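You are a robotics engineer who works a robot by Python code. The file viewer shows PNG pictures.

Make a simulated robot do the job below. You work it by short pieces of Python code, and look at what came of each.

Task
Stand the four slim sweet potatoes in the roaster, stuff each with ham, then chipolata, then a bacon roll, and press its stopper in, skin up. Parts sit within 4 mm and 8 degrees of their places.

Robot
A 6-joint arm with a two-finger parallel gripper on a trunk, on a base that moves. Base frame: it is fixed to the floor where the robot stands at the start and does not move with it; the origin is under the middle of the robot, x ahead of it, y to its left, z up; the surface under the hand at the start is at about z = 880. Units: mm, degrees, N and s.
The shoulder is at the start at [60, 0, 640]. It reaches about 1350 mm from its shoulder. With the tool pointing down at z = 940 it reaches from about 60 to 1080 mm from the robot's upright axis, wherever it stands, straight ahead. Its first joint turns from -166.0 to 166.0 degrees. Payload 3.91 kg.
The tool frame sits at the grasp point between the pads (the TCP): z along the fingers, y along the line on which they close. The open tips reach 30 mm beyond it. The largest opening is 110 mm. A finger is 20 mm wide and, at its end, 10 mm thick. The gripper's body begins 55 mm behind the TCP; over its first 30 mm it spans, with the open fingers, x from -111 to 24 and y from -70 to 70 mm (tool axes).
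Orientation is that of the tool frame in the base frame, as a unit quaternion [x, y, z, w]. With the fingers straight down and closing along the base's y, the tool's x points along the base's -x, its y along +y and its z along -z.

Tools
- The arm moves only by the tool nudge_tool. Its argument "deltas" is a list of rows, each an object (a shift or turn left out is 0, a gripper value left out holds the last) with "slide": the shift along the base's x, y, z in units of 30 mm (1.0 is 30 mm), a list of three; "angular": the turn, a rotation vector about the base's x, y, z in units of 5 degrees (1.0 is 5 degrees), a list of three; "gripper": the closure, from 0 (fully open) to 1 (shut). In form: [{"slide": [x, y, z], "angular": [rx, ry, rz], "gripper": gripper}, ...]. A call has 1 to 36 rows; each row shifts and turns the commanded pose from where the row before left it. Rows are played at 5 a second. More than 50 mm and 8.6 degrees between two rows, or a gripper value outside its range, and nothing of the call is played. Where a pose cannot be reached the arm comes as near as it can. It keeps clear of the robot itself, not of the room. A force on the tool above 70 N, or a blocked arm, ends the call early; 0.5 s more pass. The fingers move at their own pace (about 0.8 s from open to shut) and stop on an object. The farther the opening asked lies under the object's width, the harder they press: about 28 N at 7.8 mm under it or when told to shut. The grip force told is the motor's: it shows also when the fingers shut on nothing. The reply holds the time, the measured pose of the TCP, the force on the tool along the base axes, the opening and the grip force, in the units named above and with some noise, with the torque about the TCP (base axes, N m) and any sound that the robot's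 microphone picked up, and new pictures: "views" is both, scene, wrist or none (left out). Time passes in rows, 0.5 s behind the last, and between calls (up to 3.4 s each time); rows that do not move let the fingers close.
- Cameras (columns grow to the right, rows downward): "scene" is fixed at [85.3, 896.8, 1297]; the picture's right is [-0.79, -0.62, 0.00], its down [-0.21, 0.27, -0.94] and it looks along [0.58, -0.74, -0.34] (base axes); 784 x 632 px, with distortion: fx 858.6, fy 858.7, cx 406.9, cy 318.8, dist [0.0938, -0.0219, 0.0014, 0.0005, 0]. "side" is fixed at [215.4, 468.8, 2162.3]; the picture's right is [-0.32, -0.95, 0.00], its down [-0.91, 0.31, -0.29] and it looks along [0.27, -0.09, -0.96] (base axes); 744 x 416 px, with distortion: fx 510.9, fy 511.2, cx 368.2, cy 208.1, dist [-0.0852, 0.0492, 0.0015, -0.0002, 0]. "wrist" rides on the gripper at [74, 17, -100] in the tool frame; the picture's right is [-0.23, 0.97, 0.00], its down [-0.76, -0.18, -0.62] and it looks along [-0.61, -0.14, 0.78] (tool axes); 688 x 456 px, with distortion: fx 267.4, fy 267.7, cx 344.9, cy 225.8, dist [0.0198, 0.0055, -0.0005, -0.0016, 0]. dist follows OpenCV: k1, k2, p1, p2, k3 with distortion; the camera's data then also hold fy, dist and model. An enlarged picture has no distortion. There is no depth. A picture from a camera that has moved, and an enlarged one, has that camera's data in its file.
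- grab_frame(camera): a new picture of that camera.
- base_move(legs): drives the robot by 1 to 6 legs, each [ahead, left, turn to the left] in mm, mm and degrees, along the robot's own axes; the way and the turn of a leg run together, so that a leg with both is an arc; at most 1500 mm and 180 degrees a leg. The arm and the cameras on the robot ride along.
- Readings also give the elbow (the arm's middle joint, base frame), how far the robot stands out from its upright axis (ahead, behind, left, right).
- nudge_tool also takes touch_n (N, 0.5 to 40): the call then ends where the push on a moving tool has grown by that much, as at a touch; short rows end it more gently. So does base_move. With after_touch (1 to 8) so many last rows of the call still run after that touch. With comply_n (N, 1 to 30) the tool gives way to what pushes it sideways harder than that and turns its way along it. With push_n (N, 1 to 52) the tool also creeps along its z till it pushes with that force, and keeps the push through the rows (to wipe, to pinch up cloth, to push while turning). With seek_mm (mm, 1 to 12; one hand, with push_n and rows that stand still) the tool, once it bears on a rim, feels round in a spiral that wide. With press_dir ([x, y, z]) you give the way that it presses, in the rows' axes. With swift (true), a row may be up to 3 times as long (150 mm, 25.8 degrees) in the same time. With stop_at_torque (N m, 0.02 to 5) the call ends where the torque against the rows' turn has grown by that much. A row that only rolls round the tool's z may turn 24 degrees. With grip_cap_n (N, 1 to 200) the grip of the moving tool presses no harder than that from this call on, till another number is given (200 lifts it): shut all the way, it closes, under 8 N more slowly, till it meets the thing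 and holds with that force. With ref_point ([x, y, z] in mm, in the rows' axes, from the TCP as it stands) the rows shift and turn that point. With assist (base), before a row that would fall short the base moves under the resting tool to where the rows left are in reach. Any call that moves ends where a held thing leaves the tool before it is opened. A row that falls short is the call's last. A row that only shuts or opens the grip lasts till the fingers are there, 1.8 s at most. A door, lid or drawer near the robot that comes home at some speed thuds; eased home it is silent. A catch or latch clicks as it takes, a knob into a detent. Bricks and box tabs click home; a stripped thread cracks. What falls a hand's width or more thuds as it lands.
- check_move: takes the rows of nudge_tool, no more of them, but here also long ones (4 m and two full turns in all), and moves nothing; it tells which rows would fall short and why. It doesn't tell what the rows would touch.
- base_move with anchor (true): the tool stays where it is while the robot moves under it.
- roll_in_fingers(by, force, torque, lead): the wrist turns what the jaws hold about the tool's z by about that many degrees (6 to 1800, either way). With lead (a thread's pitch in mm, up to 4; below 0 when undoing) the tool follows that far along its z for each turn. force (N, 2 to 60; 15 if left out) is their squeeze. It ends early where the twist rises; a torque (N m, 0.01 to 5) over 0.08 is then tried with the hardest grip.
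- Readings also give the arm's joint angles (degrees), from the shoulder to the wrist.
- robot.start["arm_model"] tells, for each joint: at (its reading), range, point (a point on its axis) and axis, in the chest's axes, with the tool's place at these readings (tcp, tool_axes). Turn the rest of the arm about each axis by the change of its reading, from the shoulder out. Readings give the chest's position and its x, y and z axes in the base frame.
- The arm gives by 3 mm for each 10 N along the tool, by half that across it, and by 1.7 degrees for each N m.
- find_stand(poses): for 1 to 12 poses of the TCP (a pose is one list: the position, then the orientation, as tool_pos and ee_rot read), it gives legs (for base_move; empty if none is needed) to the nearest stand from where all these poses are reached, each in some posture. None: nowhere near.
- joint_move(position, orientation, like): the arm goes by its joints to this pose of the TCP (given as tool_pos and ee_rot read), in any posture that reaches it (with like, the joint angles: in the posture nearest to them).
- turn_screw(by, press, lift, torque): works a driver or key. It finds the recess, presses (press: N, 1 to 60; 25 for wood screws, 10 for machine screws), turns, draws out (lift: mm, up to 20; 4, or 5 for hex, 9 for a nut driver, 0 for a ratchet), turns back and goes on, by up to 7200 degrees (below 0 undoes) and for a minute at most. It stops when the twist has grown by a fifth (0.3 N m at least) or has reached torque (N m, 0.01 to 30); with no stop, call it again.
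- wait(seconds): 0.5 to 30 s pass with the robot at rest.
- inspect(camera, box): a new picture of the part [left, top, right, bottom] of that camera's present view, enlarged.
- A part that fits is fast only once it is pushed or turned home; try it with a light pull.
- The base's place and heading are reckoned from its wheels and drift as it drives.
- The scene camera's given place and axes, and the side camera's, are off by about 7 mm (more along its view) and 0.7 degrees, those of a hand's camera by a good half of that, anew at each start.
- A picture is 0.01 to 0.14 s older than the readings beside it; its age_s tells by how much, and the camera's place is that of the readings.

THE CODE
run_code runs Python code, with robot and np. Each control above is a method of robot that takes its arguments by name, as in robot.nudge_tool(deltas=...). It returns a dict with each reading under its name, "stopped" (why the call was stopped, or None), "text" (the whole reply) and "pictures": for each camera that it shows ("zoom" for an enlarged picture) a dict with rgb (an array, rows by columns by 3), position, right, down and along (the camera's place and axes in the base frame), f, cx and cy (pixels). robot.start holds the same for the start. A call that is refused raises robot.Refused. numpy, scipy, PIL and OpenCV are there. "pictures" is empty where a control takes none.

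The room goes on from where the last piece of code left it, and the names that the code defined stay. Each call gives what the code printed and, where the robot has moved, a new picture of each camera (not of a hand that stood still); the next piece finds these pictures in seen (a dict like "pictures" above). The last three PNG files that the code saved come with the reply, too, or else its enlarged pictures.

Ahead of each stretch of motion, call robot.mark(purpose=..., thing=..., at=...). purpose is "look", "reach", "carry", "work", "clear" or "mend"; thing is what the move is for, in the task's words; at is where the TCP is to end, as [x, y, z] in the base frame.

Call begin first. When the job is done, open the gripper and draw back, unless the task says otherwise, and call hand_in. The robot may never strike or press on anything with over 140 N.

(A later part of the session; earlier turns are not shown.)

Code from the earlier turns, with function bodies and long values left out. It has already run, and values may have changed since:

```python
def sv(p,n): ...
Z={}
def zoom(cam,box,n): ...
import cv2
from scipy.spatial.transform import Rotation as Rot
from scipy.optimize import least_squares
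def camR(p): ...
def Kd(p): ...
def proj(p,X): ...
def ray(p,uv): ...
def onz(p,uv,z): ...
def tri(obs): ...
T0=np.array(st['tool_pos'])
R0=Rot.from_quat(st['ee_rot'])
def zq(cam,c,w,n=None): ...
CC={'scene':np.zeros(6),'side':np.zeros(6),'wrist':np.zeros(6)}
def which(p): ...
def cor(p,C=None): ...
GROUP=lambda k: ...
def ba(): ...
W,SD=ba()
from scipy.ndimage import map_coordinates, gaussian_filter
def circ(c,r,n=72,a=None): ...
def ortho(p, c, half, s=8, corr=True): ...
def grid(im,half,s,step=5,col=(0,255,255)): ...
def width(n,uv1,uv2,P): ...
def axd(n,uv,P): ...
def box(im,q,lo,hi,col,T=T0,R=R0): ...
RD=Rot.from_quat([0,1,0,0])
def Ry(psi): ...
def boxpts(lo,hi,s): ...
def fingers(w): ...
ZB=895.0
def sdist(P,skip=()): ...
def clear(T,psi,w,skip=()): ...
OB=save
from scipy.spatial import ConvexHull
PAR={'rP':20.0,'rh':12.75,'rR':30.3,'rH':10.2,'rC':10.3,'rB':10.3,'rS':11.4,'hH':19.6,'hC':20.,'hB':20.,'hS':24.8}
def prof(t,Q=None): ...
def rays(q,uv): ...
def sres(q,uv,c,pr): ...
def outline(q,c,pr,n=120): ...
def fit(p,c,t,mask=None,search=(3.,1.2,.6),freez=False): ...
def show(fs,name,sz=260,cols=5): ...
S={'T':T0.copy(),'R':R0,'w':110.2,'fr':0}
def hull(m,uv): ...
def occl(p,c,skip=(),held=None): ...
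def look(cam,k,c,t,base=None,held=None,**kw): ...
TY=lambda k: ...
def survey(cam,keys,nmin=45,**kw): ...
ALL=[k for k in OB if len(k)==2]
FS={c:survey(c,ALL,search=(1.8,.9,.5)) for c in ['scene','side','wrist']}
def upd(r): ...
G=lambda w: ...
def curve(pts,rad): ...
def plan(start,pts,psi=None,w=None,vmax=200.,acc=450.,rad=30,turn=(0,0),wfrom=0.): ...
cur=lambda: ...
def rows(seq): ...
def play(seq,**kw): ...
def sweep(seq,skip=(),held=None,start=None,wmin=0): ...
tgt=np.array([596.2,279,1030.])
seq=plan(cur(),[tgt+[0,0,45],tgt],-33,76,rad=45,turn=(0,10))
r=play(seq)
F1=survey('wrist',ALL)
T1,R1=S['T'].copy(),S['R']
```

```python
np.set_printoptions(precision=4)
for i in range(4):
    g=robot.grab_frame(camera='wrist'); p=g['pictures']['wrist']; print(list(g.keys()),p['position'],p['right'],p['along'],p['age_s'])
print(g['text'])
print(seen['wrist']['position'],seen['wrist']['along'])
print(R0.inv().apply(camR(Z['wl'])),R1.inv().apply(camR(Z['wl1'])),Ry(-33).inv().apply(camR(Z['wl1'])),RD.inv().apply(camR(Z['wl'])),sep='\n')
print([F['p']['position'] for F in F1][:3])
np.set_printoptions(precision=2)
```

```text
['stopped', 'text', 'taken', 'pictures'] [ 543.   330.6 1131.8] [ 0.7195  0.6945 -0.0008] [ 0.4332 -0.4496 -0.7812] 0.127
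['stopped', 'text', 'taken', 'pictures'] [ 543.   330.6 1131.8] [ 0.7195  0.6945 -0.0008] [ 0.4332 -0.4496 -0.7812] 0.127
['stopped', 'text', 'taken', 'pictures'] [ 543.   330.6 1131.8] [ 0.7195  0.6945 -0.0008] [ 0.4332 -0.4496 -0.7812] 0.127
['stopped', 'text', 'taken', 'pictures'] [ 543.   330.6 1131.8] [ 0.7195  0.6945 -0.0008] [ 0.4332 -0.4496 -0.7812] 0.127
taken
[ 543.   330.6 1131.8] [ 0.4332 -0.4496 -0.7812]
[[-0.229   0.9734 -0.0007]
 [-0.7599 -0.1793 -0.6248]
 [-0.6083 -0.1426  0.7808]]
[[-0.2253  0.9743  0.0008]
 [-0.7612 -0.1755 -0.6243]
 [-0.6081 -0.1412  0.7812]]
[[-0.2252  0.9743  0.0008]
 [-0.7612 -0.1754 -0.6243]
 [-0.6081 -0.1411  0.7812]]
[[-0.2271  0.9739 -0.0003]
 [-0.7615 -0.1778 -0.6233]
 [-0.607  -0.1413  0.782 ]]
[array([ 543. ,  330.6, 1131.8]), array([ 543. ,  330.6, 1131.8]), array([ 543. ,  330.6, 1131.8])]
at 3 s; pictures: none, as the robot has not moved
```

```python
MR=camR({'right':[-.227,.974,0],'down':[-.761,-.177,-.624],'along':[-.608,-.1415,.781]}); MP=np.array([74,17,-100.])
REP={}
def fixp(p,T=None,R=None,fr=None):
    if which(p)=='wrist' and 'rep' not in p:
        T=S['T'] if T is None else T; R=S['R'] if R is None else R
        p['rep']=np.array(p['position']); REP[S['fr'] if fr is None else fr]=(T.copy(),R,p['rep'],camR(p))
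        p['position']=T+R.apply(MP); p['right'],p['down'],p['along']=R.apply(MR)
    return p
for n in ['w1','w2','wg','wl','wr']: fixp(Z[n],T0,R0,0)
for F in FS['wrist']: fixp(F['p'],T0,R0,0)
for n in ['wl1','wr1']: fixp(Z[n])
for F in F1: fixp(F['p'])
_zq=zq
def zq(cam,c,w,n=None): return fixp(_zq(cam,c,w,n))
def grab(cam): return fixp(robot.grab_frame(camera=cam)['pictures'][cam])
_look=look
def look(cam,k,c,t,base=None,**kw): return _look(cam,k,c,t,fixp(base) if base else grab(cam),**kw)
POSE={0:(T0,R0),1:(T1,R1)}
KF=[('wl',(351,97),0,(1,-1,55.1)),('wl',(437,252),0,(-1,-1,55.1)),('wr',(259,99),0,(1,1,55.1)),('wr',(255,296),0,(-1,1,55.1)),
    ('sg',(241,539),0,(1,1,55.1)),('sg',(616,457),0,(1,-1,55.1)),('sg',(535,448),0,(-1,-1,55.1)),('tg',(214,314),0,(1,1,55.1)),
    ('wl1',(318,116),1,(1,-1,38)),('wl1',(395,281),1,(-1,-1,38)),('wr1',(317,110),1,(1,1,38)),('wr1',(327,309),1,(-1,1,38)),
    ('sg1',(184,534),1,(1,1,38)),('sg1',(629,481),1,(1,-1,38)),('sg1',(590,443),1,(-1,-1,38))]
FF=[F for c in FS for F in FS[c] if (c,F['k']) not in [('scene','C4'),('side','R4'),('scene','H3')]]+F1
FE={}; FP=np.array([10.,0.,30.])
from scipy.sparse import lil_matrix
def ba2(FF,verbose=True):
    keys=sorted({F['k'] for F in FF}); frs=sorted({F['fr'] for F in FF if F['cam']=='wrist'}|{k[2] for k in KF}); gs=sorted({k[0] for k in keys}); pk=list(PAR)
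    ix={};x0=[]
    def add(n,v): v=np.atleast_1d(v); ix[n]=np.arange(len(x0),len(x0)+len(v)); x0.extend(v)
    for c in CC: add(c,CC[c])
    for k in keys: add(k,W[k][:2])
    for g in gs: add('z'+g,np.mean([W[k][2] for k in keys if k[0]==g]))
    for k in pk: add(k,PAR[k])
    for f_ in frs: add(f_,FE.get(f_,np.zeros(6)))
    add('FP',FP); x0=np.array(x0); P0=dict(PAR)
    def cam(p,fr,x):
        c=which(p); q=cor(p,{c:x[ix[c]]})
        if c=='wrist':
            e=x[ix[fr]]; T=REP[fr][0]; D=Rot.from_rotvec(e[3:],degrees=True); q['position']=T+e[:3]+D.apply(q['position']-T); q['right'],q['down'],q['along']=D.apply(camR(q))
        return q
    B=[]
    for c,s in [('scene',[5,5,8,.5,.5,.5]),('side',[5,5,8,.5,.5,.5]),('wrist',[3,3,4,.3,.3,.3])]: B.append(([c],lambda x,c=c,s=s:x[ix[c]]/s))
    for f_ in frs: B.append(([f_],lambda x,f_=f_:x[ix[f_]]/[.6,.6,.6,.1,.1,.1]))
    for k in pk: B.append(([k],lambda x,k=k:(x[ix[k]]-P0[k])/.5))
    B.append((['FP'],lambda x:(x[ix['FP']]-[10,0,30])/[.3,.5,.3]))
    for n,uv,fr,(a,b,w) in KF:
        def g(x,n=n,uv=uv,fr=fr,a=a,b=b,w=w):
            T,R=REP[fr][:2];e=x[ix[fr]];fp=x[ix['FP']];P=T+e[:3]+(Rot.from_rotvec(e[3:],degrees=True)*R).apply([a*fp[0],b*(w+fp[1]),fp[2]]);q=cam(Z[n],fr,x)
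            return (proj(q,P)[0]-uv)/({'wrist':.2,'scene':.35,'side':.8}[which(Z[n])]*q['f']/np.linalg.norm(P-q['position']))
        B.append(([which(Z[n]),fr,'FP'],g))
    for F in FF:
        k=F['k']
        def g(x,F=F,k=k):
            q=cam(F['p'],F['fr'],x);Q={a:x[ix[a][0]] for a in pk};c=np.r_[x[ix[k]],x[ix['z'+k[0]]]]
            return np.concatenate([sres(q,uv[::3],c,prof(t,Q)) for t,uv in F['E'] if len(uv)])/({'wrist':.5,'scene':.6,'side':1.}[F['cam']]*(1.6 if k[0] in 'HR' else 1))
        B.append(([F['cam'],k,'z'+k[0]]+[a for a in pk if a[1] in F['t']]+([F['fr']] if F['cam']=='wrist' else []),g))
    x=x0.copy()
    for it in range(4):
        H=np.zeros((len(x),len(x)));b=np.zeros(len(x));rs=[]
        for names,g in B:
            I=np.concatenate([ix[n] for n in names]); r=g(x); J=np.zeros((len(r),len(I)))
            for j,i in enumerate(I):
                y=x.copy();y[i]+=1e-3;J[:,j]=(g(y)-r)/1e-3
            H[np.ix_(I,I)]+=J.T@J;b[I]+=J.T@r;rs.append(r)
        x-=np.linalg.solve(H+1e-6*np.eye(len(x)),b)
    sd=np.sqrt(np.diag(np.linalg.inv(H+1e-6*np.eye(len(x)))))
    for c in CC: CC[c]=x[ix[c]]; print(c,CC[c],sd[ix[c]])
    for k in keys: W[k]=np.r_[x[ix[k]],x[ix['z'+k[0]]]]
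    for k in keys:
        if k in OB: OB[k][:3]=W[k]
    for k in pk: PAR[k]=round(float(x[ix[k][0]]),2)
    for f_ in frs: FE[f_]=x[ix[f_]]; T,R,rp,_=REP[f_]; print('fr',f_,T,FE[f_],'rep',rp-T-R.apply(MP))
    print(PAR,x[ix['FP']],'rms',np.sqrt(np.mean(np.concatenate(rs)**2)))
    if verbose: print('; '.join('%s %s'%(k,W[k]) for k in keys)); print({g:sd[ix['z'+g]] for g in gs})
ba2(FF)
```

```text
scene [ 1.71 -4.99 -2.43 -0.15 -0.23 -0.13] [1.63 0.8  2.66 0.04 0.1  0.05]
side [-0.54  0.57  2.38  0.1  -0.09 -0.44] [2.1  2.07 3.52 0.09 0.09 0.1 ]
wrist [-1.35 -1.99  2.92 -0.51 -0.22  0.06] [0.27 0.31 0.52 0.09 0.09 0.06]
fr 0 [ 647.9  196.8 1180.5] [-0.18  0.33 -0.49  0.02 -0.03 -0.05] rep [0.53 0.85 1.05]
fr 1 [ 595.   278.2 1030.5] [ 0.19 -0.32  0.43 -0.03 -0.    0.01] rep [ 0.81 -2.15  1.3 ]
{'rP': 20.05, 'rh': 12.75, 'rR': 30.46, 'rH': 10.16, 'rC': 10.2, 'rB': 10.26, 'rS': 11.37, 'hH': 19.04, 'hC': 19.75, 'hB': 19.65, 'hS': 24.44} [ 9.86  0.5  29.99] rms 0.2837040389166422
B1 [512.83 397.62 912.92]; B2 [548.32 407.8  912.92]; B3 [541.97 355.08 912.92]; B4 [725.54 401.67 912.92]; C1 [546.54 486.36 912.57]; C2 [572.13 453.62 912.57]; C3 [654.8  314.88 912.57]; C4 [700.23 512.   912.57]; H1 [504.17 495.26 912.08]; H2 [507.94 428.4  912.08]; H3 [682.18 428.02 912.08]; H4 [716.13 479.48 912.08]; P1 [595.63 279.5  983.18]; P2 [712.43 312.88 983.18]; P3 [617.77 396.47 983.18]; P4 [639.3  490.52 983.18]; R1 [651.74 168.8  910.73]; R2 [669.26  86.74 910.73]; R3 [734.22 186.12 910.73]; R4 [752.01 103.75 910.73]; S1 [539.93 447.6  918.19]; S2 [665.94 255.34 918.19]; S3 [692.14 374.99 918.19]; S4 [728.22 444.49 918.19]
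{'B': array([0.79]), 'C': array([0.79]), 'H': array([0.82]), 'P': array([0.63]), 'R': array([0.78]), 'S': array([0.77])}
at 3 s; pictures: none, as the robot has not moved
```

```python
ZB=893.3
OFF=np.array([-.8,-.6,.4])   # measured minus commanded
def hold(st_,w,n): return [(st_[0].copy(),st_[1],G(w))]*n
g=np.r_[W['P1'][:2],955]
robot.mark(purpose='reach',thing='sweet potato',at=g.tolist())
seq=plan(cur(),[g-OFF],vmax=130); seq+=hold(seq[-1],45,3)
r=play(seq)
sv(zq('wrist',(352,250),260,'hp'),'a.png')
F=look('wrist','P1',W['P1'],'Ph'); print(F['c'],S['R'].inv().apply(F['c']-S['T']),F['n'],F['rms'])
F=look('wrist','P1',W['P1'],'Ph',freez=True); print(F['c'],S['R'].inv().apply(F['c']-S['T']),F['n'],F['rms'])
F2=look('scene','P1',W['P1'],'Ph'); print(F2['c']); show([F,F2],'b.png')
T,R,rp,_=REP[S['fr']];print('rep',rp-T-R.apply(MP))
PH=[(28,20),(-17,27.3),(-40,25.5),(-62,19)]
if 50<S['w']<57:
    t=np.r_[W['R2'][:2],961]
    robot.mark(purpose='carry',thing='sweet potato',at=[t[0],t[1],950])
    seq=plan(cur(),[np.r_[S['cT'][:2],1000],np.r_[t[:2],1000]-OFF,t-OFF],rad=22); print(sweep(seq,('P1','R2'),PH,54))
    r=play(seq)
    c=S['T']+[0,0,28.2];Fa=look('wrist','P1',c,'Ph',freez=True); print(Fa['c'],S['R'].inv().apply(Fa['c']-S['T']),Fa['n'],Fa['rms'])
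    T,R,rp,_=REP[S['fr']];print('rep',rp-T-R.apply(MP))
    sv(zq('scene',proj(cor(grab('scene')),S['T']-[0,0,20])[0],150),'c.png')
```

```text
t 5.3 T [595.  278.4 954.3] err [-1.43 -1.7  -0.3 ] [-0.11  0.03  0.01] w 55.1 gf 27.5 F [-0.1, -0.1, 0.3] stop None []
[593.69 279.8  983.18] [  1.84   0.41 -28.88] 187 0.3109672458067209
[595.35 278.59 980.67] [ -0.21   0.3  -26.37] 206 0.22463856572854965
[596.12 280.25 983.18]
rep [0.85 0.15 1.27]
Traceback (most recent call last):
  File "code16", line 18, in <module>
    seq=plan(cur(),[np.r_[S['cT'][:2],1000],np.r_[t[:2],1000]-OFF,t-OFF],rad=22); print(sweep(seq,('P1','R2'),PH,54))
                                                                                        ~~~~~^^^^^^^^^^^^^^^^^^^^^^^
  File "code12", line 41, in sweep
    T=prev[0]+(q[0]-prev[0])*f; a=prev[1]+(q[1]-prev[1])*f; c=list(clear(T,a,max(wmin,110*(1-q[2])),skip))
      ~~~~^^^
TypeError: 'int' object is not subscriptable
at 5 s; pictures: scene, wrist, side, a.png, b.png
```

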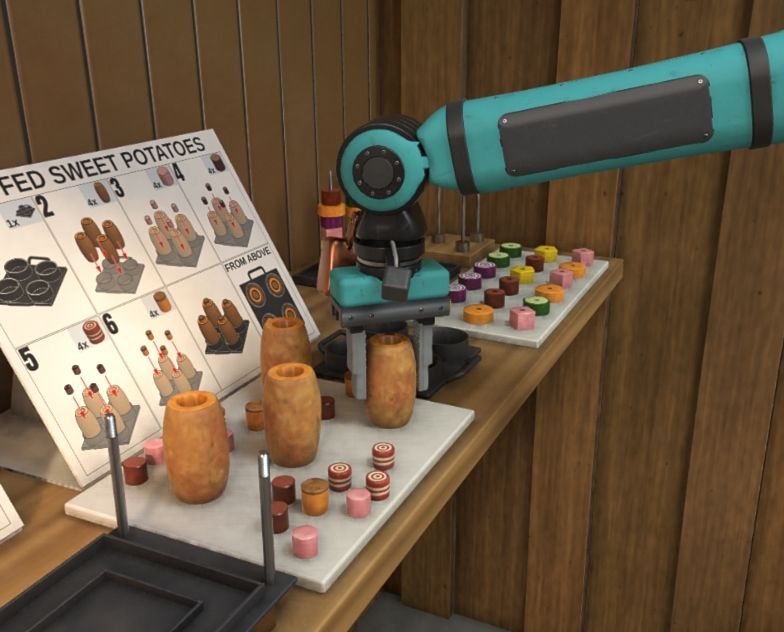

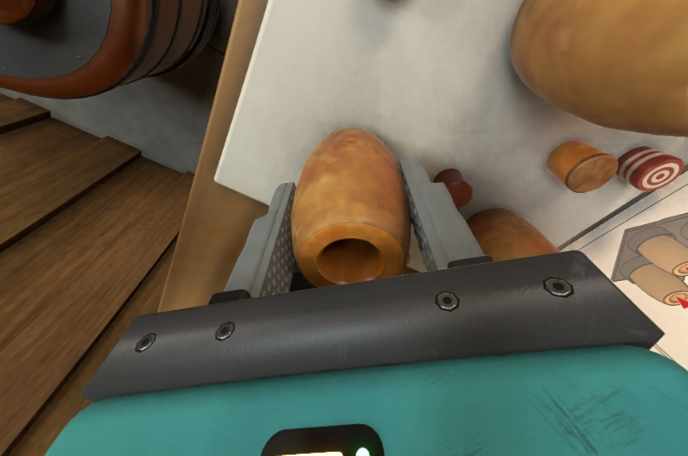

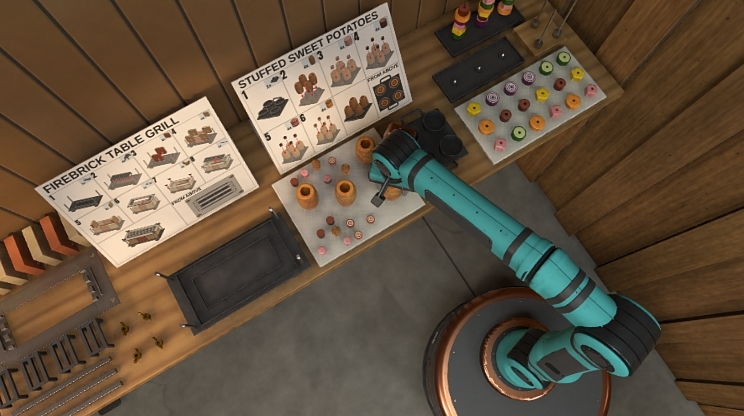

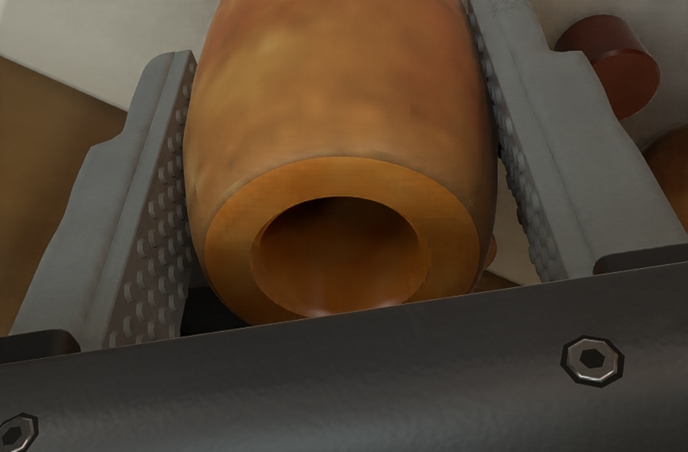

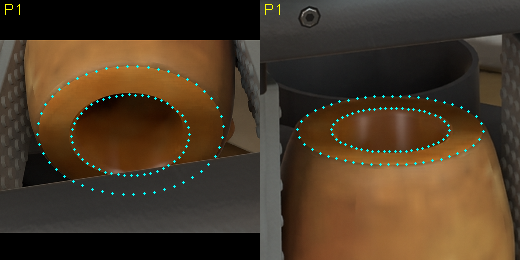

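```python
LOG=[(0,T0,T0,REP[0][2]-R0.apply(MP)),(1,np.array([596.2,279,1030]),T1,REP[1][2]-R1.apply(MP)),(2,S['cT'].copy(),S['T'].copy(),REP[2][2]-S['R'].apply(MP))]
_upd=upd
def upd(r):
    _upd(r); grab('wrist'); LOG.append((S['fr'],S['cT'].copy(),S['T'].copy(),REP[S['fr']][2]-S['R'].apply(MP))); print('   rep-cmd',LOG[-1][3]-LOG[-1][1]); return r
F['k']='P5';F2['k']='P5';W['P5']=W['P1'].copy()
FF+=[F,F2]+survey('wrist',['S3','B4'])
t=np.r_[W['R2'][:2],961]; OFF=np.array([-1.,-.9,.1])
robot.mark(purpose='carry',thing='sweet potato',at=[t[0],t[1],950])
seq=plan(cur(),[np.r_[S['cT'][:2],1000],np.r_[t[:2],1000]-OFF,t-OFF],rad=22); sw=sweep(seq,('P1','R2'),PH,wmin=54);print(sw)
assert min(s[0] for s in sw)>8
r=play(seq)
c=S['T']+[0,0,27];Fa=look('wrist','P1',c,'Ph',freez=True); print(Fa['c'],S['R'].inv().apply(Fa['c']-S['T']),Fa['n'],Fa['rms'])
Fb=look('scene','P1',S['T']+[0,0,28.2],'Ph'); print(Fb['c'],Fb['n'])
sv(zq('scene',proj(cor(grab('scene')),S['T']-[0,0,20])[0],150,'c1'),'c.png')
sv(zq('wrist',(350,160),200,'c2'),'b.png')
```

```text
wrist S3 [689.29 372.7 ] d [-2.85 -2.29] 119 0.21
wrist B4 [727.56 401.16] d [ 2.03 -0.51] 105 0.22
[(25.5, 'C3'), (24.2, 'P2'), (27.2, 'R1')]
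t 8.1 T [669.1  84.9 962. ] err [-1.16 -2.74  1.1 ] [-0.11  0.03  0.12] w 55.1 gf 28.2 F [-0.3, 0.2, -1.7] stop None []
   rep-cmd [-1.9  -2.99  2.07]
[669.57  85.   988.18] [ -0.36   0.29 -26.18] 204 0.16834824512184046
[669.09  88.08 990.2 ] 238
at 8 s; pictures: scene, wrist, side, c.png, b.png
```

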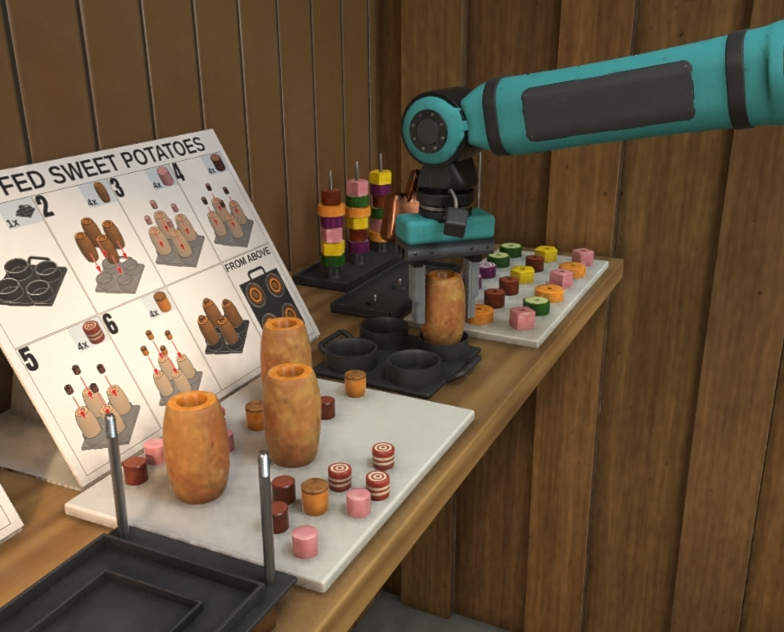

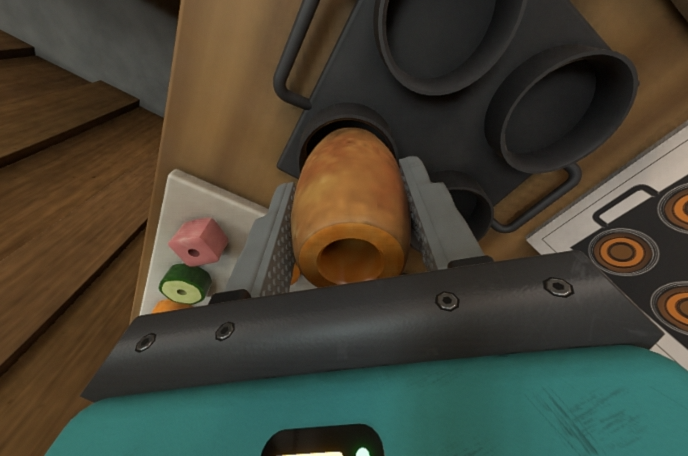

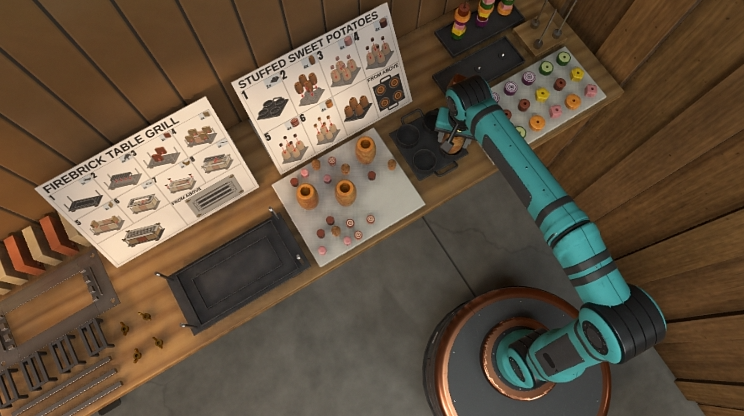

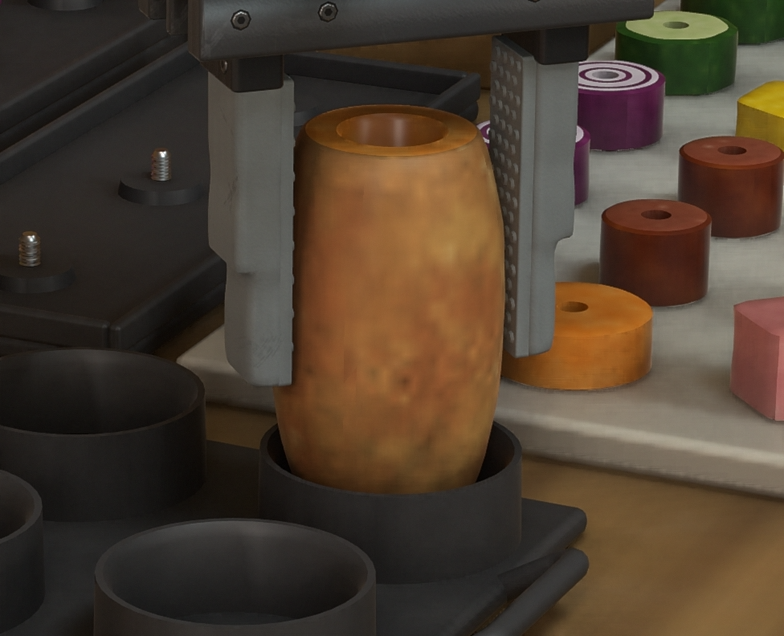

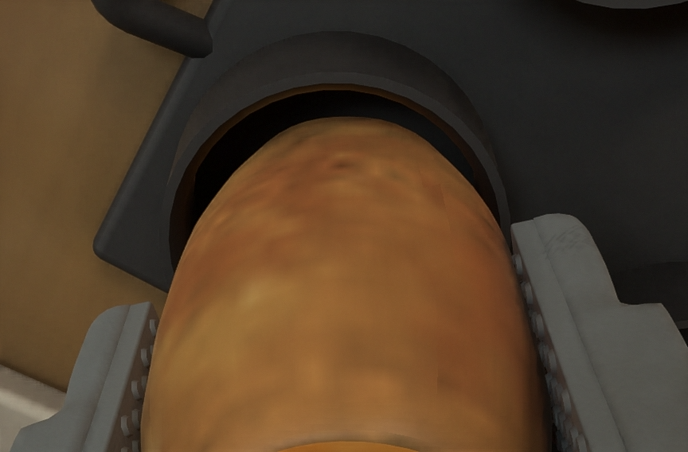

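```python
FF=FF[:-2]
F3=survey('wrist',['R1','R3','R4'],nmin=30)
p=Z['c2']; m=np.zeros(p['rgb'].shape[:2],np.uint8); m[230:]=1
Fc=fit(p,W['R2'],'R',m);Fc.update(k='R2',fr=S['fr'],cam='wrist');print(Fc['c'],Fc['n'],S['T'])
show(F3+[Fc],'a.png',400,4)
KF+=[('c1',(292,384),S['fr'],(1,1,27.55)),('c1',(518,357),S['fr'],(1,-1,27.55)),('c2',(511,223),S['fr'],(1,1,27.55)),('c2',(150,302),S['fr'],(1,-1,27.55))]
Fa['k']=Fb['k']='Q0';W['Q0']=Fa['c'].copy()
FF+=F3+[Fc,Fa,Fb]+survey('scene',['S2','R1'])
ba2(FF)
```

```text
wrist R3 [733.53 183.77] d [-0.69 -2.35] 112 0.31
wrist R4 [750.91 101.41] d [-1.09 -2.34] 54 0.22
[669.5   84.36 910.73] 45 [669.1  84.9 962. ]
scene S2 [666.02 255.31] d [ 0.08 -0.03] 85 0.05
scene R1 [651.57 168.81] d [-0.17  0.01] 56 0.1
scene [ 2.19 -4.24 -7.89 -0.15 -0.21 -0.13] [1.45 0.71 1.98 0.04 0.09 0.04]
side [-1.69  2.13 -4.81  0.12 -0.03 -0.43] [2.02 2.02 2.67 0.09 0.09 0.09]
wrist [-1.11 -1.98  1.9  -0.56 -0.31  0.05] [0.23 0.29 0.4  0.08 0.08 0.06]
fr 0 [ 647.9  196.8 1180.5] [-0.31 -0.49 -0.33  0.03 -0.03 -0.02] rep [0.53 0.85 1.05]
fr 1 [ 595.   278.2 1030.5] [-0.17 -0.76 -0.52  0.   -0.01  0.02] rep [ 0.81 -2.15  1.3 ]
fr 2 [595.  278.4 954.3] [ 0.65  0.67  0.58 -0.02 -0.01 -0.  ] rep [0.85 0.15 1.27]
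fr 3 [669.1  84.9 962. ] [-0.1   0.55  0.18 -0.04  0.04 -0.02] rep [-0.74 -0.24  0.97]
{'rP': 20.15, 'rh': 12.87, 'rR': 30.69, 'rH': 10.21, 'rC': 10.25, 'rB': 10.32, 'rS': 11.44, 'hH': 19.32, 'hC': 20.03, 'hB': 19.86, 'hS': 24.64} [ 9.95  0.87 30.  ] rms 0.30203007184623587
B1 [511.98 397.93 911.32]; B2 [547.71 408.17 911.32]; B3 [541.3  355.1  911.32]; B4 [726.12 401.95 911.32]; C1 [545.95 487.25 910.98]; C2 [571.69 454.3  910.98]; C3 [654.9  314.61 910.98]; C4 [700.64 512.96 910.98]; H1 [503.31 496.22 910.48]; H2 [507.08 428.9  910.48]; H3 [682.48 428.47 910.48]; H4 [716.67 480.26 910.48]; P1 [595.29 279.09 982.08]; P2 [712.87 312.66 982.08]; P3 [617.6  396.84 982.08]; P4 [639.27 491.5  982.08]; P5 [595.58 279.72 982.08]; Q0 [669.17  85.83 989.  ]; R1 [651.8  167.48 909.07]; R2 [669.52  84.71 909.07]; R3 [734.89 184.96 909.07]; R4 [752.8  101.82 909.07]; S1 [539.27 448.25 916.61]; S2 [666.12 254.65 916.61]; S3 [692.49 375.12 916.61]; S4 [728.81 445.04 916.61]
{'B': array([0.55]), 'C': array([0.55]), 'H': array([0.59]), 'P': array([0.47]), 'Q': array([0.48]), 'R': array([0.53]), 'S': array([0.53])}
at 8 s; pictures: a.png
```

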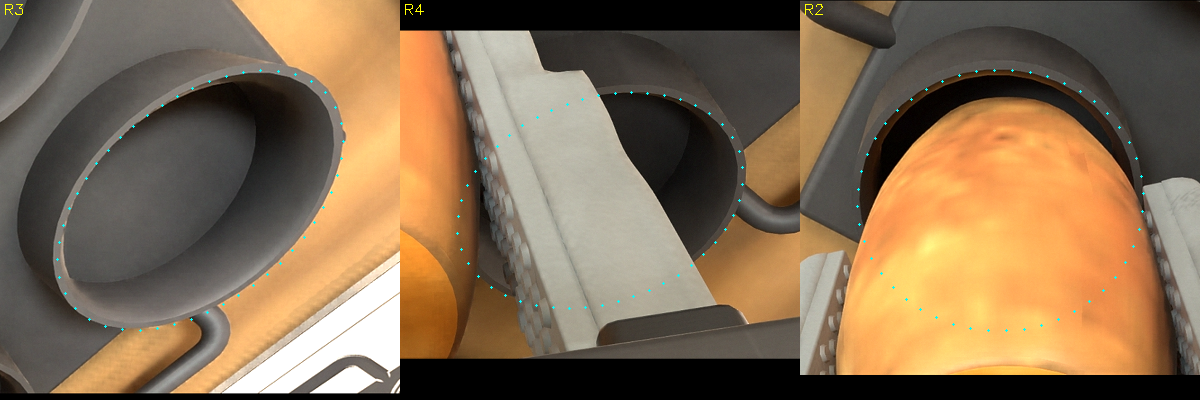

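```python
PAR['ri']=29.;PAR['rR']=30.7
_prof=prof
def prof(t,Q=None):
    Q=Q or PAR
    return np.array([[0,Q['ri']]]) if t=='i' else _prof(t,Q)
def cupfit(p,c,mask=None):
    q=cor(p); L=gaussian_filter(np.log(p['rgb'].astype(float).mean(2)+8),1.); gy,gx=np.gradient(L); best=(-1,None)
    cap=np.percentile(np.hypot(gx,gy),92)
    for dx in np.arange(-3.5,3.6,.35):
        for dy in np.arange(-3.5,3.6,.35):
            s=0
            for r_ in (PAR['rR'],PAR['ri']):
                P=proj(q,circ(c+[dx,dy,0],r_,120)); T=np.roll(P,-1,0)-np.roll(P,1,0);T/=np.linalg.norm(T,axis=1)[:,None]
                g=np.abs(map_coordinates(gx,P.T[::-1],order=1)*T[:,1]-map_coordinates(gy,P.T[::-1],order=1)*T[:,0])
                if mask is not None: g=g*(map_coordinates(mask,P.T[::-1],order=0)==0)
                s+=np.sqrt(np.minimum(g,cap)).sum()
            if s>best[0]: best=(s,c+[dx,dy,0])
    return fit(p,best[1],'Ri',mask,search=(.6,.5))
new=[]
for i,F in enumerate(FF):
    if F['k'][0]=='R':
        mk=np.ones(F['p']['rgb'].shape[:2],np.uint8); q=cor(F['p']); rr=int(3*q['f']/((F['c']-q['position'])@q['along']))
        for t_,uv in F['E']:
            for u in uv: cv2.circle(mk,(int(u[0]),int(u[1])),rr,0,-1)
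        N=cupfit(F['p'],W[F['k']],mk); N.update(k=F['k'],fr=F['fr'],cam=F['cam']); FF[i]=N; new.append(N); print(N['cam'],N['fr'],N['k'],N['c'],N['n'])
def bright(fs): return [dict(F,p=dict(F['p'],rgb=np.clip(F['p']['rgb']*2.2,0,255).astype(np.uint8))) for F in fs]
show(bright(new),'a.png',280,5)
ba2(FF)
```

```text
scene 0 R1 [650.5  167.58 909.07] 118
scene 0 R2 [669.3   84.49 909.07] 200
scene 0 R3 [735.09 185.54 909.07] 193
scene 0 R4 [752.65 103.1  909.07] 210
side 0 R1 [651.72 167.71 909.07] 157
side 0 R2 [669.52  84.42 909.07] 156
side 0 R3 [734.46 184.87 909.07] 131
wrist 0 R1 [651.76 167.66 909.07] 221
wrist 0 R2 [669.82  85.   909.07] 216
wrist 0 R3 [734.86 185.28 909.07] 228
wrist 0 R4 [753.09 102.25 909.07] 224
wrist 1 R1 [651.96 167.38 909.07] 211
wrist 1 R2 [668.68  85.43 909.07] 150
wrist 1 R3 [734.71 186.92 909.07] 218
wrist 3 R3 [733.13 185.27 909.07] 222
wrist 3 R4 [751.7  102.67 909.07] 120
wrist 3 R2 [669.62  84.56 909.07] 104
scene 3 R1 [650.68 167.45 909.07] 122
scene [ 3.02 -4.36 -6.45 -0.15 -0.27 -0.16] [1.3  0.69 1.95 0.03 0.08 0.04]
side [-1.68  2.97 -3.01  0.16 -0.03 -0.49] [1.94 1.97 2.61 0.09 0.08 0.08]
wrist [-1.14 -2.15  1.86 -0.63 -0.3   0.08] [0.22 0.29 0.4  0.08 0.08 0.06]
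fr 0 [ 647.9  196.8 1180.5] [-0.43 -0.22 -0.51 -0.01  0.01  0.08] rep [0.53 0.85 1.05]
fr 1 [ 595.   278.2 1030.5] [-0.42 -0.69 -0.49 -0.05 -0.03  0.08] rep [ 0.81 -2.15  1.3 ]
fr 2 [595.  278.4 954.3] [ 0.63  0.61  0.62 -0.02 -0.01 -0.  ] rep [0.85 0.15 1.27]
fr 3 [669.1  84.9 962. ] [ 0.3   0.28  0.3   0.04 -0.03 -0.22] rep [-0.74 -0.24  0.97]
{'rP': 20.14, 'rh': 12.86, 'rR': 30.66, 'rH': 10.18, 'rC': 10.22, 'rB': 10.29, 'rS': 11.42, 'hH': 19.39, 'hC': 20.05, 'hB': 19.86, 'hS': 24.63, 'ri': 29.04} [ 9.95  0.86 30.  ] rms 0.3335299717221334
B1 [511.8  397.68 911.65]; B2 [547.45 407.94 911.65]; B3 [541.12 354.95 911.65]; B4 [725.64 401.85 911.65]; C1 [545.64 486.86 911.26]; C2 [571.37 453.99 911.26]; C3 [654.64 314.58 911.26]; C4 [700.03 512.67 911.26]; H1 [503.07 495.75 910.79]; H2 [506.91 428.56 910.79]; H3 [682.01 428.3  910.79]; H4 [716.07 480.05 910.79]; P1 [595.07 279.12 982.22]; P2 [712.49 312.77 982.22]; P3 [617.2  396.74 982.22]; P4 [638.76 491.23 982.22]; P5 [595.42 279.75 982.22]; Q0 [669.69  85.36 988.81]; R1 [651.62 167.21 909.  ]; R2 [669.6   84.76 909.  ]; R3 [734.48 185.51 909.  ]; R4 [752.95 102.46 909.  ]; S1 [539.01 447.92 916.89]; S2 [665.91 254.71 916.89]; S3 [692.1  375.04 916.89]; S4 [728.28 444.89 916.89]
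{'B': array([0.54]), 'C': array([0.55]), 'H': array([0.58]), 'P': array([0.47]), 'Q': array([0.48]), 'R': array([0.52]), 'S': array([0.52])}
at 8 s; pictures: a.png
```

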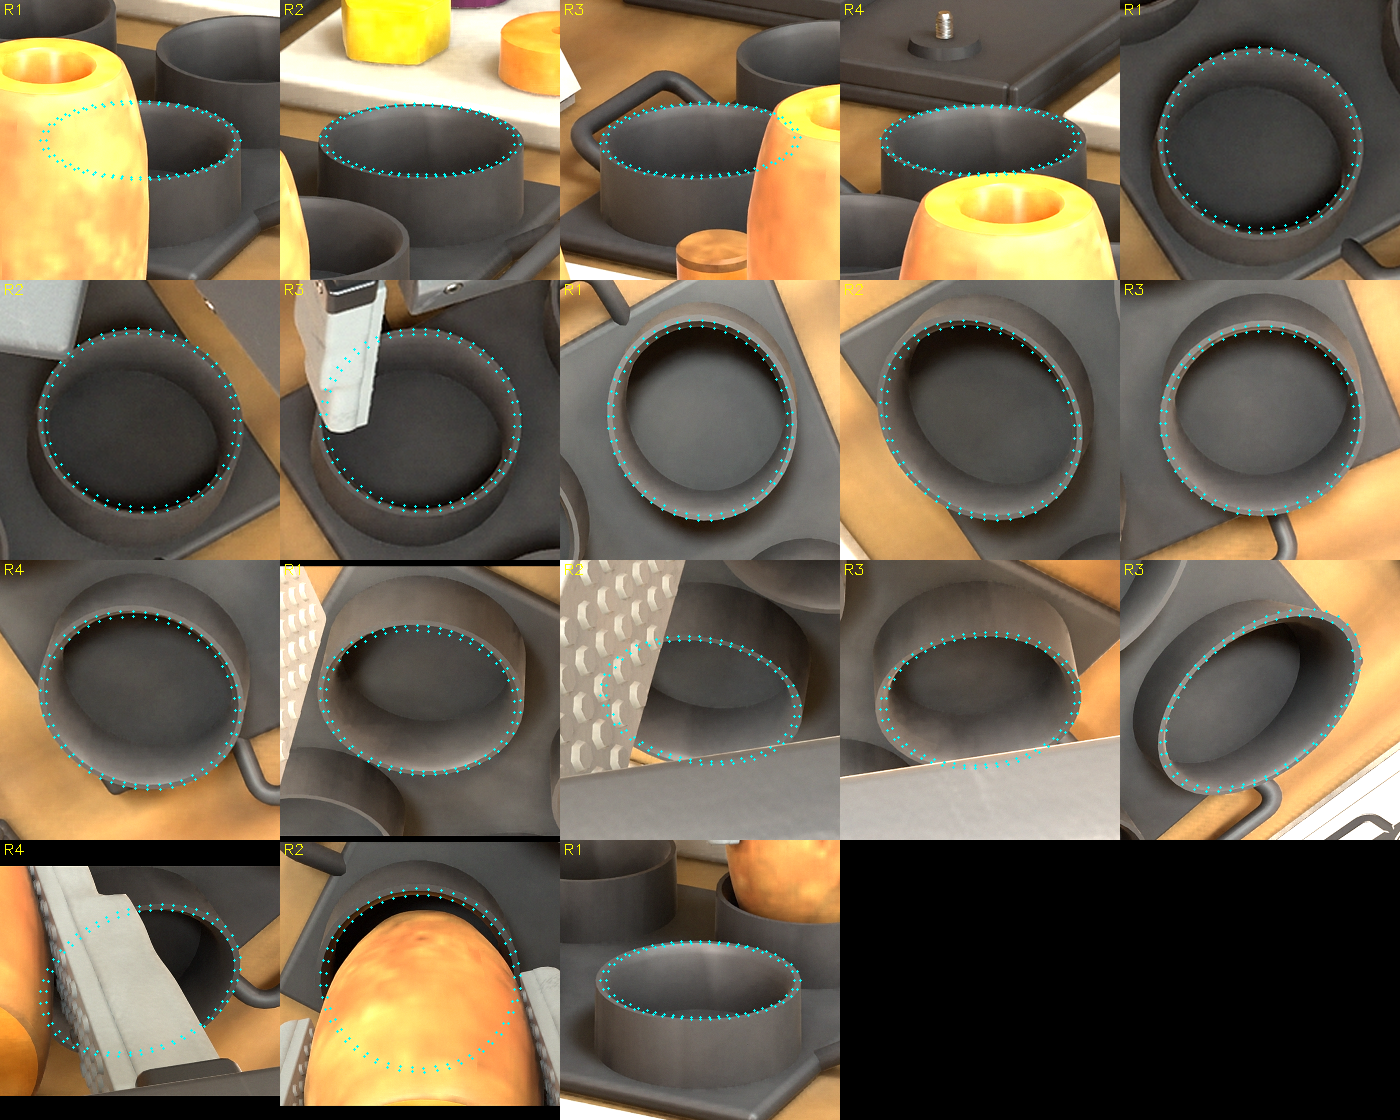

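```python
ZB=891.8
def lin(d,n,w=None,start=None):
    p,a,g=start or cur(); return [(p+np.array(d,float)*(i+1)/n,a,g if w is None else G(w)) for i in range(n)]
def resync(): S['cT']=S['T'].copy()
seq=lin([0,-.5,-7],2); seq+=lin([0,0,-9],5,start=seq[-1])
r=play(seq,touch_n=3); print(r['text'])
Fb=look('scene','P1',S['T']+[0,0,27],'Ph'); print(Fb['c'],Fb['n'])
sv(zq('scene',proj(cor(grab('scene')),S['T']-[0,0,20])[0],150),'c.png')
```

```text
t 10.0 T [669.6  85.5 950.8] err [-0.66 -1.64  5.9 ] [0.03 0.11 0.12] w 55.1 gf 28.2 F [0.2, -0.4, -2.1] stop stopped in row 7: the force on the tool changed by as much as was asked; the commanded pose now lies on the row's line, as far along as the tool got []
   rep-cmd [-1.04 -0.64  5.47]
clock: 10.0
tool_pos: [669.6, 85.5, 950.8]
ee_rot: [0.283, 0.959, 0.0, -0.001]
force: [0.2, -0.4, -2.1]
moment: [0.01, 0.0, 0.02]
gripper_width: 55.1
grasp_force: 28.2
joint angles: [-8.0, 2.1, 0.0, 100.4, 0.0, 77.4, 41.0]
elbow: [126.2, 7.0, 1230.8]
joints allow a turn about the tool's z of: [130.0, -210.0]
robot x, y, heading: [-2.0, 0.9, 0.0]
stands out: [792.0, 305.0, 305.0, 305.0]
chest position: [62.2, -0.7, 639.6]
chest axes: [[1.0, 0.0, -0.0033], [0.0, 1.0, -0.0003], [0.0033, 0.0003, 1.0]]
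stopped in row 7: the force on the tool changed by as much as was asked; the commanded pose now lies on the row's line, as far along as the tool got
[669.39  87.3  977.8 ] 240
at 10 s; pictures: scene, wrist, side, c.png
```

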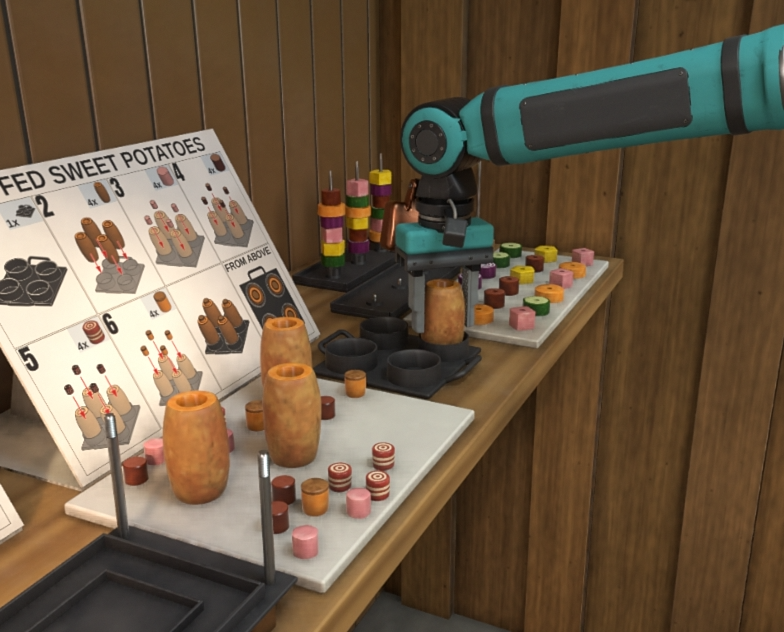

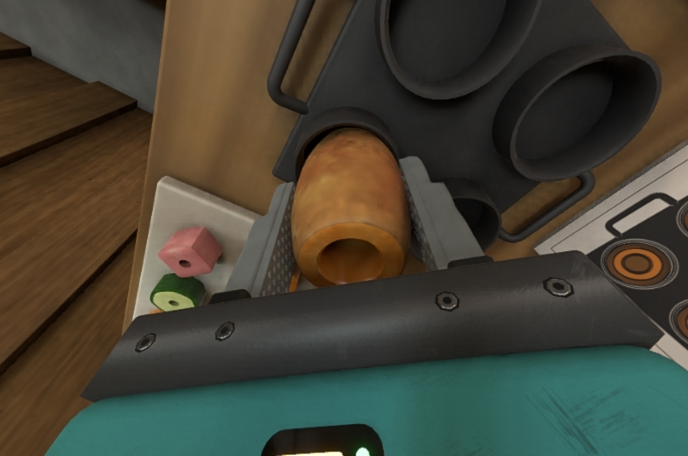

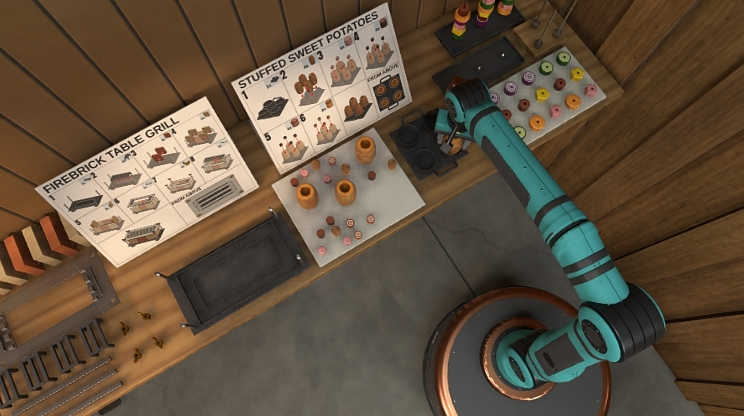

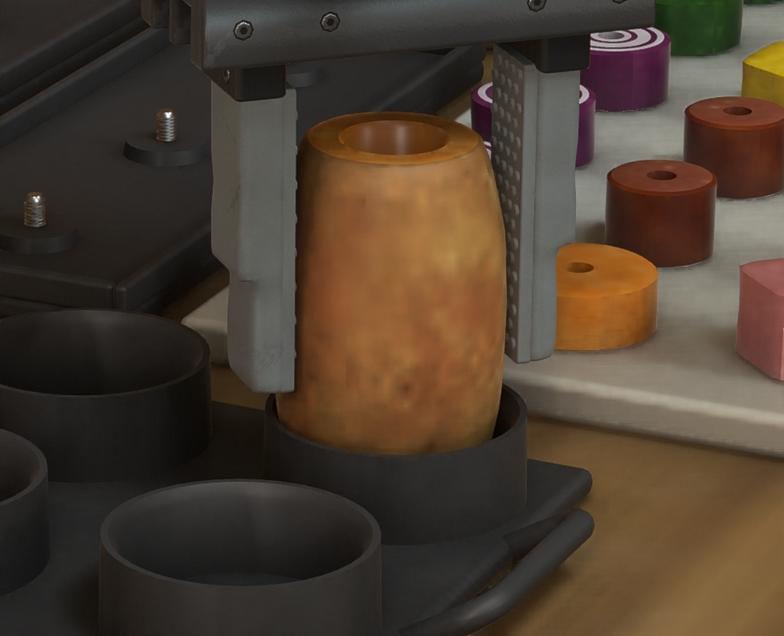

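```python
OFF=np.array([-1.0,-1.5,.3]); S['cT'][2]=950.6-OFF[2]
robot.mark(purpose='clear',thing='sweet potato',at=[669.6,85,950])
seq=lin([0,0,-.8],1); seq+=hold(seq[-1],72,2); r=play(seq)
OB.pop('P1'); W['Q2']=np.r_[W['R2'][:2],977.2]; OB['Q2']=[*W['Q2'],27.6]
h=np.r_[W['P2'][:2],1024]
robot.mark(purpose='reach',thing='sweet potato',at=[h[0],h[1],955])
seq=plan(cur(),[np.r_[S['cT'][:2],1040],np.r_[h[:2],1046]-OFF,h-OFF],rad=[28,22]); sw=sweep(seq);print(sw)
assert min(s[0] for s in sw)>5
r=play(seq)
Fn=survey('wrist',[k for k in ALL if k in OB and k[0]!='R']); Fs=survey('scene',['Q2'])+survey('side',['Q2']); show(Fn+Fs,'a.png')
```

```text
t 11.4 T [669.1  86.  949. ] err [-1.16 -1.14 -0.5 ] [0.03 0.11 0.12] w 72.4 gf 0.0 F [-0.5, -0.3, 0.7] stop None []
   rep-cmd [ 0.26 -2.34  0.17]
[(6.0, 'Q2'), (30.1, 'Q2'), (1000000000.0, None)]
t 15.2 T [ 713.9  311.8 1023.8] err [ 0.41 -2.47  0.1 ] [-0.08  0.14  0.12] w 72.4 gf 0.1 F [0.0, -0.1, -0.2] stop None []
   rep-cmd [-1.52 -4.26  0.94]
wrist P2 [714.44 312.12] d [ 1.96 -0.65] 240 0.1
wrist C3 [656.04 314.03] d [ 1.41 -0.55] 120 0.05
wrist B4 [725.21 401.33] d [-0.43 -0.52] 97 0.24
wrist S2 [667.35 253.87] d [ 1.45 -0.84] 120 0.13
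wrist S3 [694.12 374.77] d [ 2.01 -0.27] 120 0.03
scene Q2 [670.19  85.75] d [0.59 0.99] 240 0.08
side Q2 [670.09  85.36] d [0.49 0.6 ] 233 0.2
at 15 s; pictures: scene, wrist, side, a.png
```

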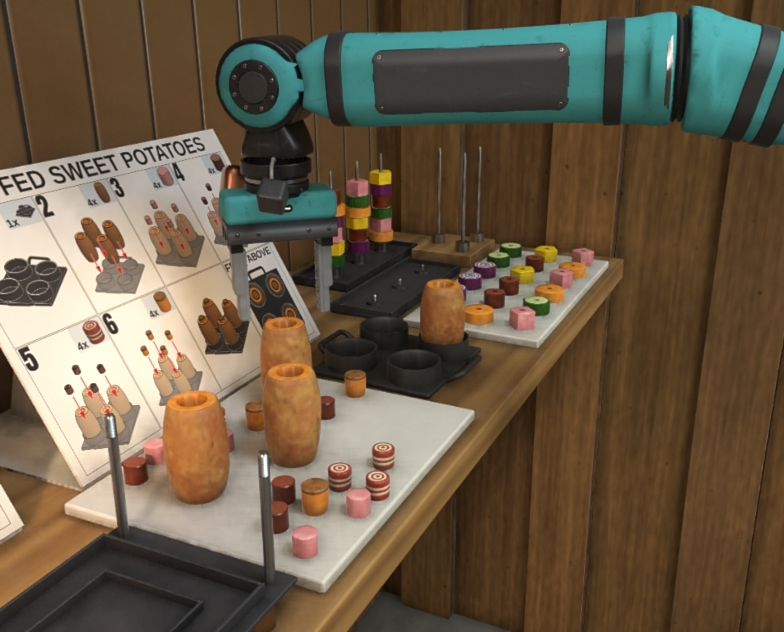

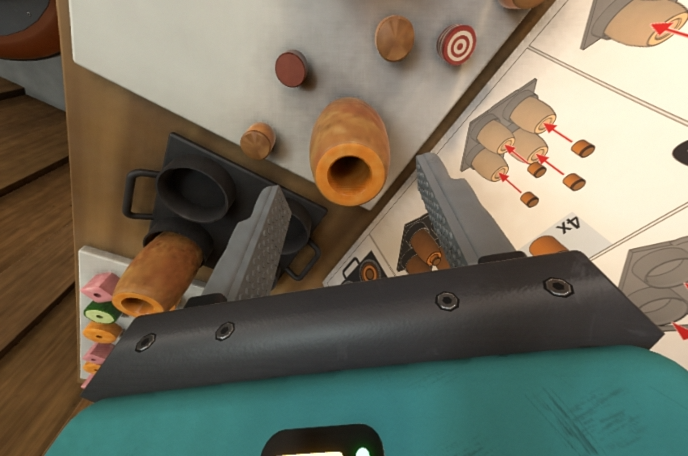

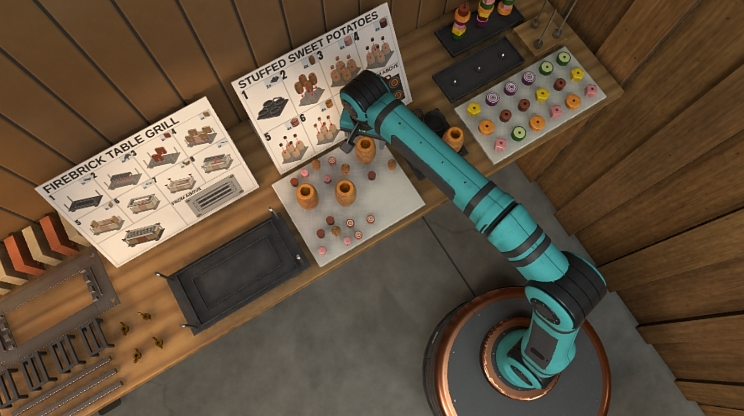

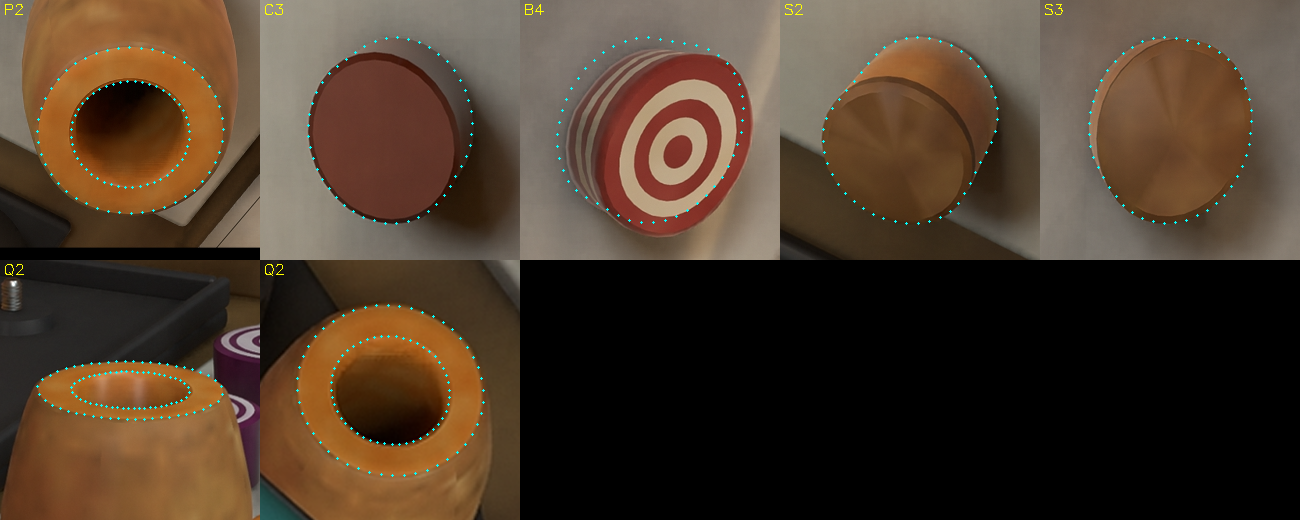

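```python
FF+=[F for F in Fn if F['k']!='B4']
d=(Fn[0]['c']-S['T'])[:2]; print(d)
OFF=np.array([-1.1,-1.7,.2])
def upd(r):
    _upd(r); S['Tm']=S['T'].copy(); S['Rm']=S['R']
    if r['stopped']: S['cT'][2]=S['Tm'][2]-OFF[2]
    S['T']=S['cT']+OFF; S['R']=S['cR']
    grab('wrist'); LOG.append((S['fr'],S['cT'].copy(),S['Tm'].copy(),REP[S['fr']][2]-S['R'].apply(MP)))
    assert np.linalg.norm(S['T']-S['Tm'])<5 or r['stopped'],'pose off'
    return r
def potato(k,cup,d):
    g=np.r_[S['cT'][:2]+d,955-OFF[2]]
    robot.mark(purpose='reach',thing='sweet potato',at=(g+OFF).tolist())
    seq=plan(cur(),[g],vmax=130); seq+=hold(seq[-1],45,3); r=play(seq)
    assert not r['stopped'] and 52<S['w']<57
    F=look('wrist',k,S['T']+[0,0,27.2],'Ph'); e=F['c']-S['T']; print('in hand',e,F['n'])
    t=np.r_[W[cup][:2]-e[:2],959]
    robot.mark(purpose='carry',thing='sweet potato',at=[t[0],t[1],950])
    seq=plan(cur(),[np.r_[S['cT'][:2],1002],np.r_[t[:2],1002]-OFF,t-OFF],rad=22); sw=sweep(seq,(k,cup),PH,wmin=54);print(sw)
    assert min(s[0] for s in sw)>8
    r=play(seq); OB.pop(k)
    return cupcheck(k,cup)
def cupcheck(k,cup):
    F=look('wrist',k,S['T']+[0,0,27.2],'Ph'); p=zq('wrist',(350,160),200); m=np.zeros(p['rgb'].shape[:2],np.uint8); m[225:]=1
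    Fc=cupfit(p,W[cup],m); print('potato',F['c'],'cup',Fc['c'],Fc['n'],'map',W[cup]); show([F]+bright([Fc]),'a.png',450)
    return (Fc['c']-F['c'])[:2]
d=potato('P2','R4',d*.6);print(d)
```

```text
[0.54 0.32]
t 17.4 T [712.3 314.2 956. ] err [-1.51 -0.27  1.2 ] [-0.19  0.17  0.01] w 55.2 gf 28.1 F [0.5, -0.9, 1.3] stop None []
in hand [-0.58  0.4  27.2 ] 203
[(26.7, 'Q2'), (20.3, 'card'), (24.2, 'C3')]
t 21.0 T [754.7 102.7 958.2] err [ 0.07 -1.06 -0.6 ] [-0.19  0.17  0.01] w 55.0 gf 28.0 F [0.7, -0.1, -1.2] stop None []
potato [752.93 102.45 986.2 ] cup [750.01 103.18 909.  ] 120 map [752.95 102.46 909.  ]
[-2.92  0.73]
at 21 s; pictures: scene, wrist, side, a.png
```

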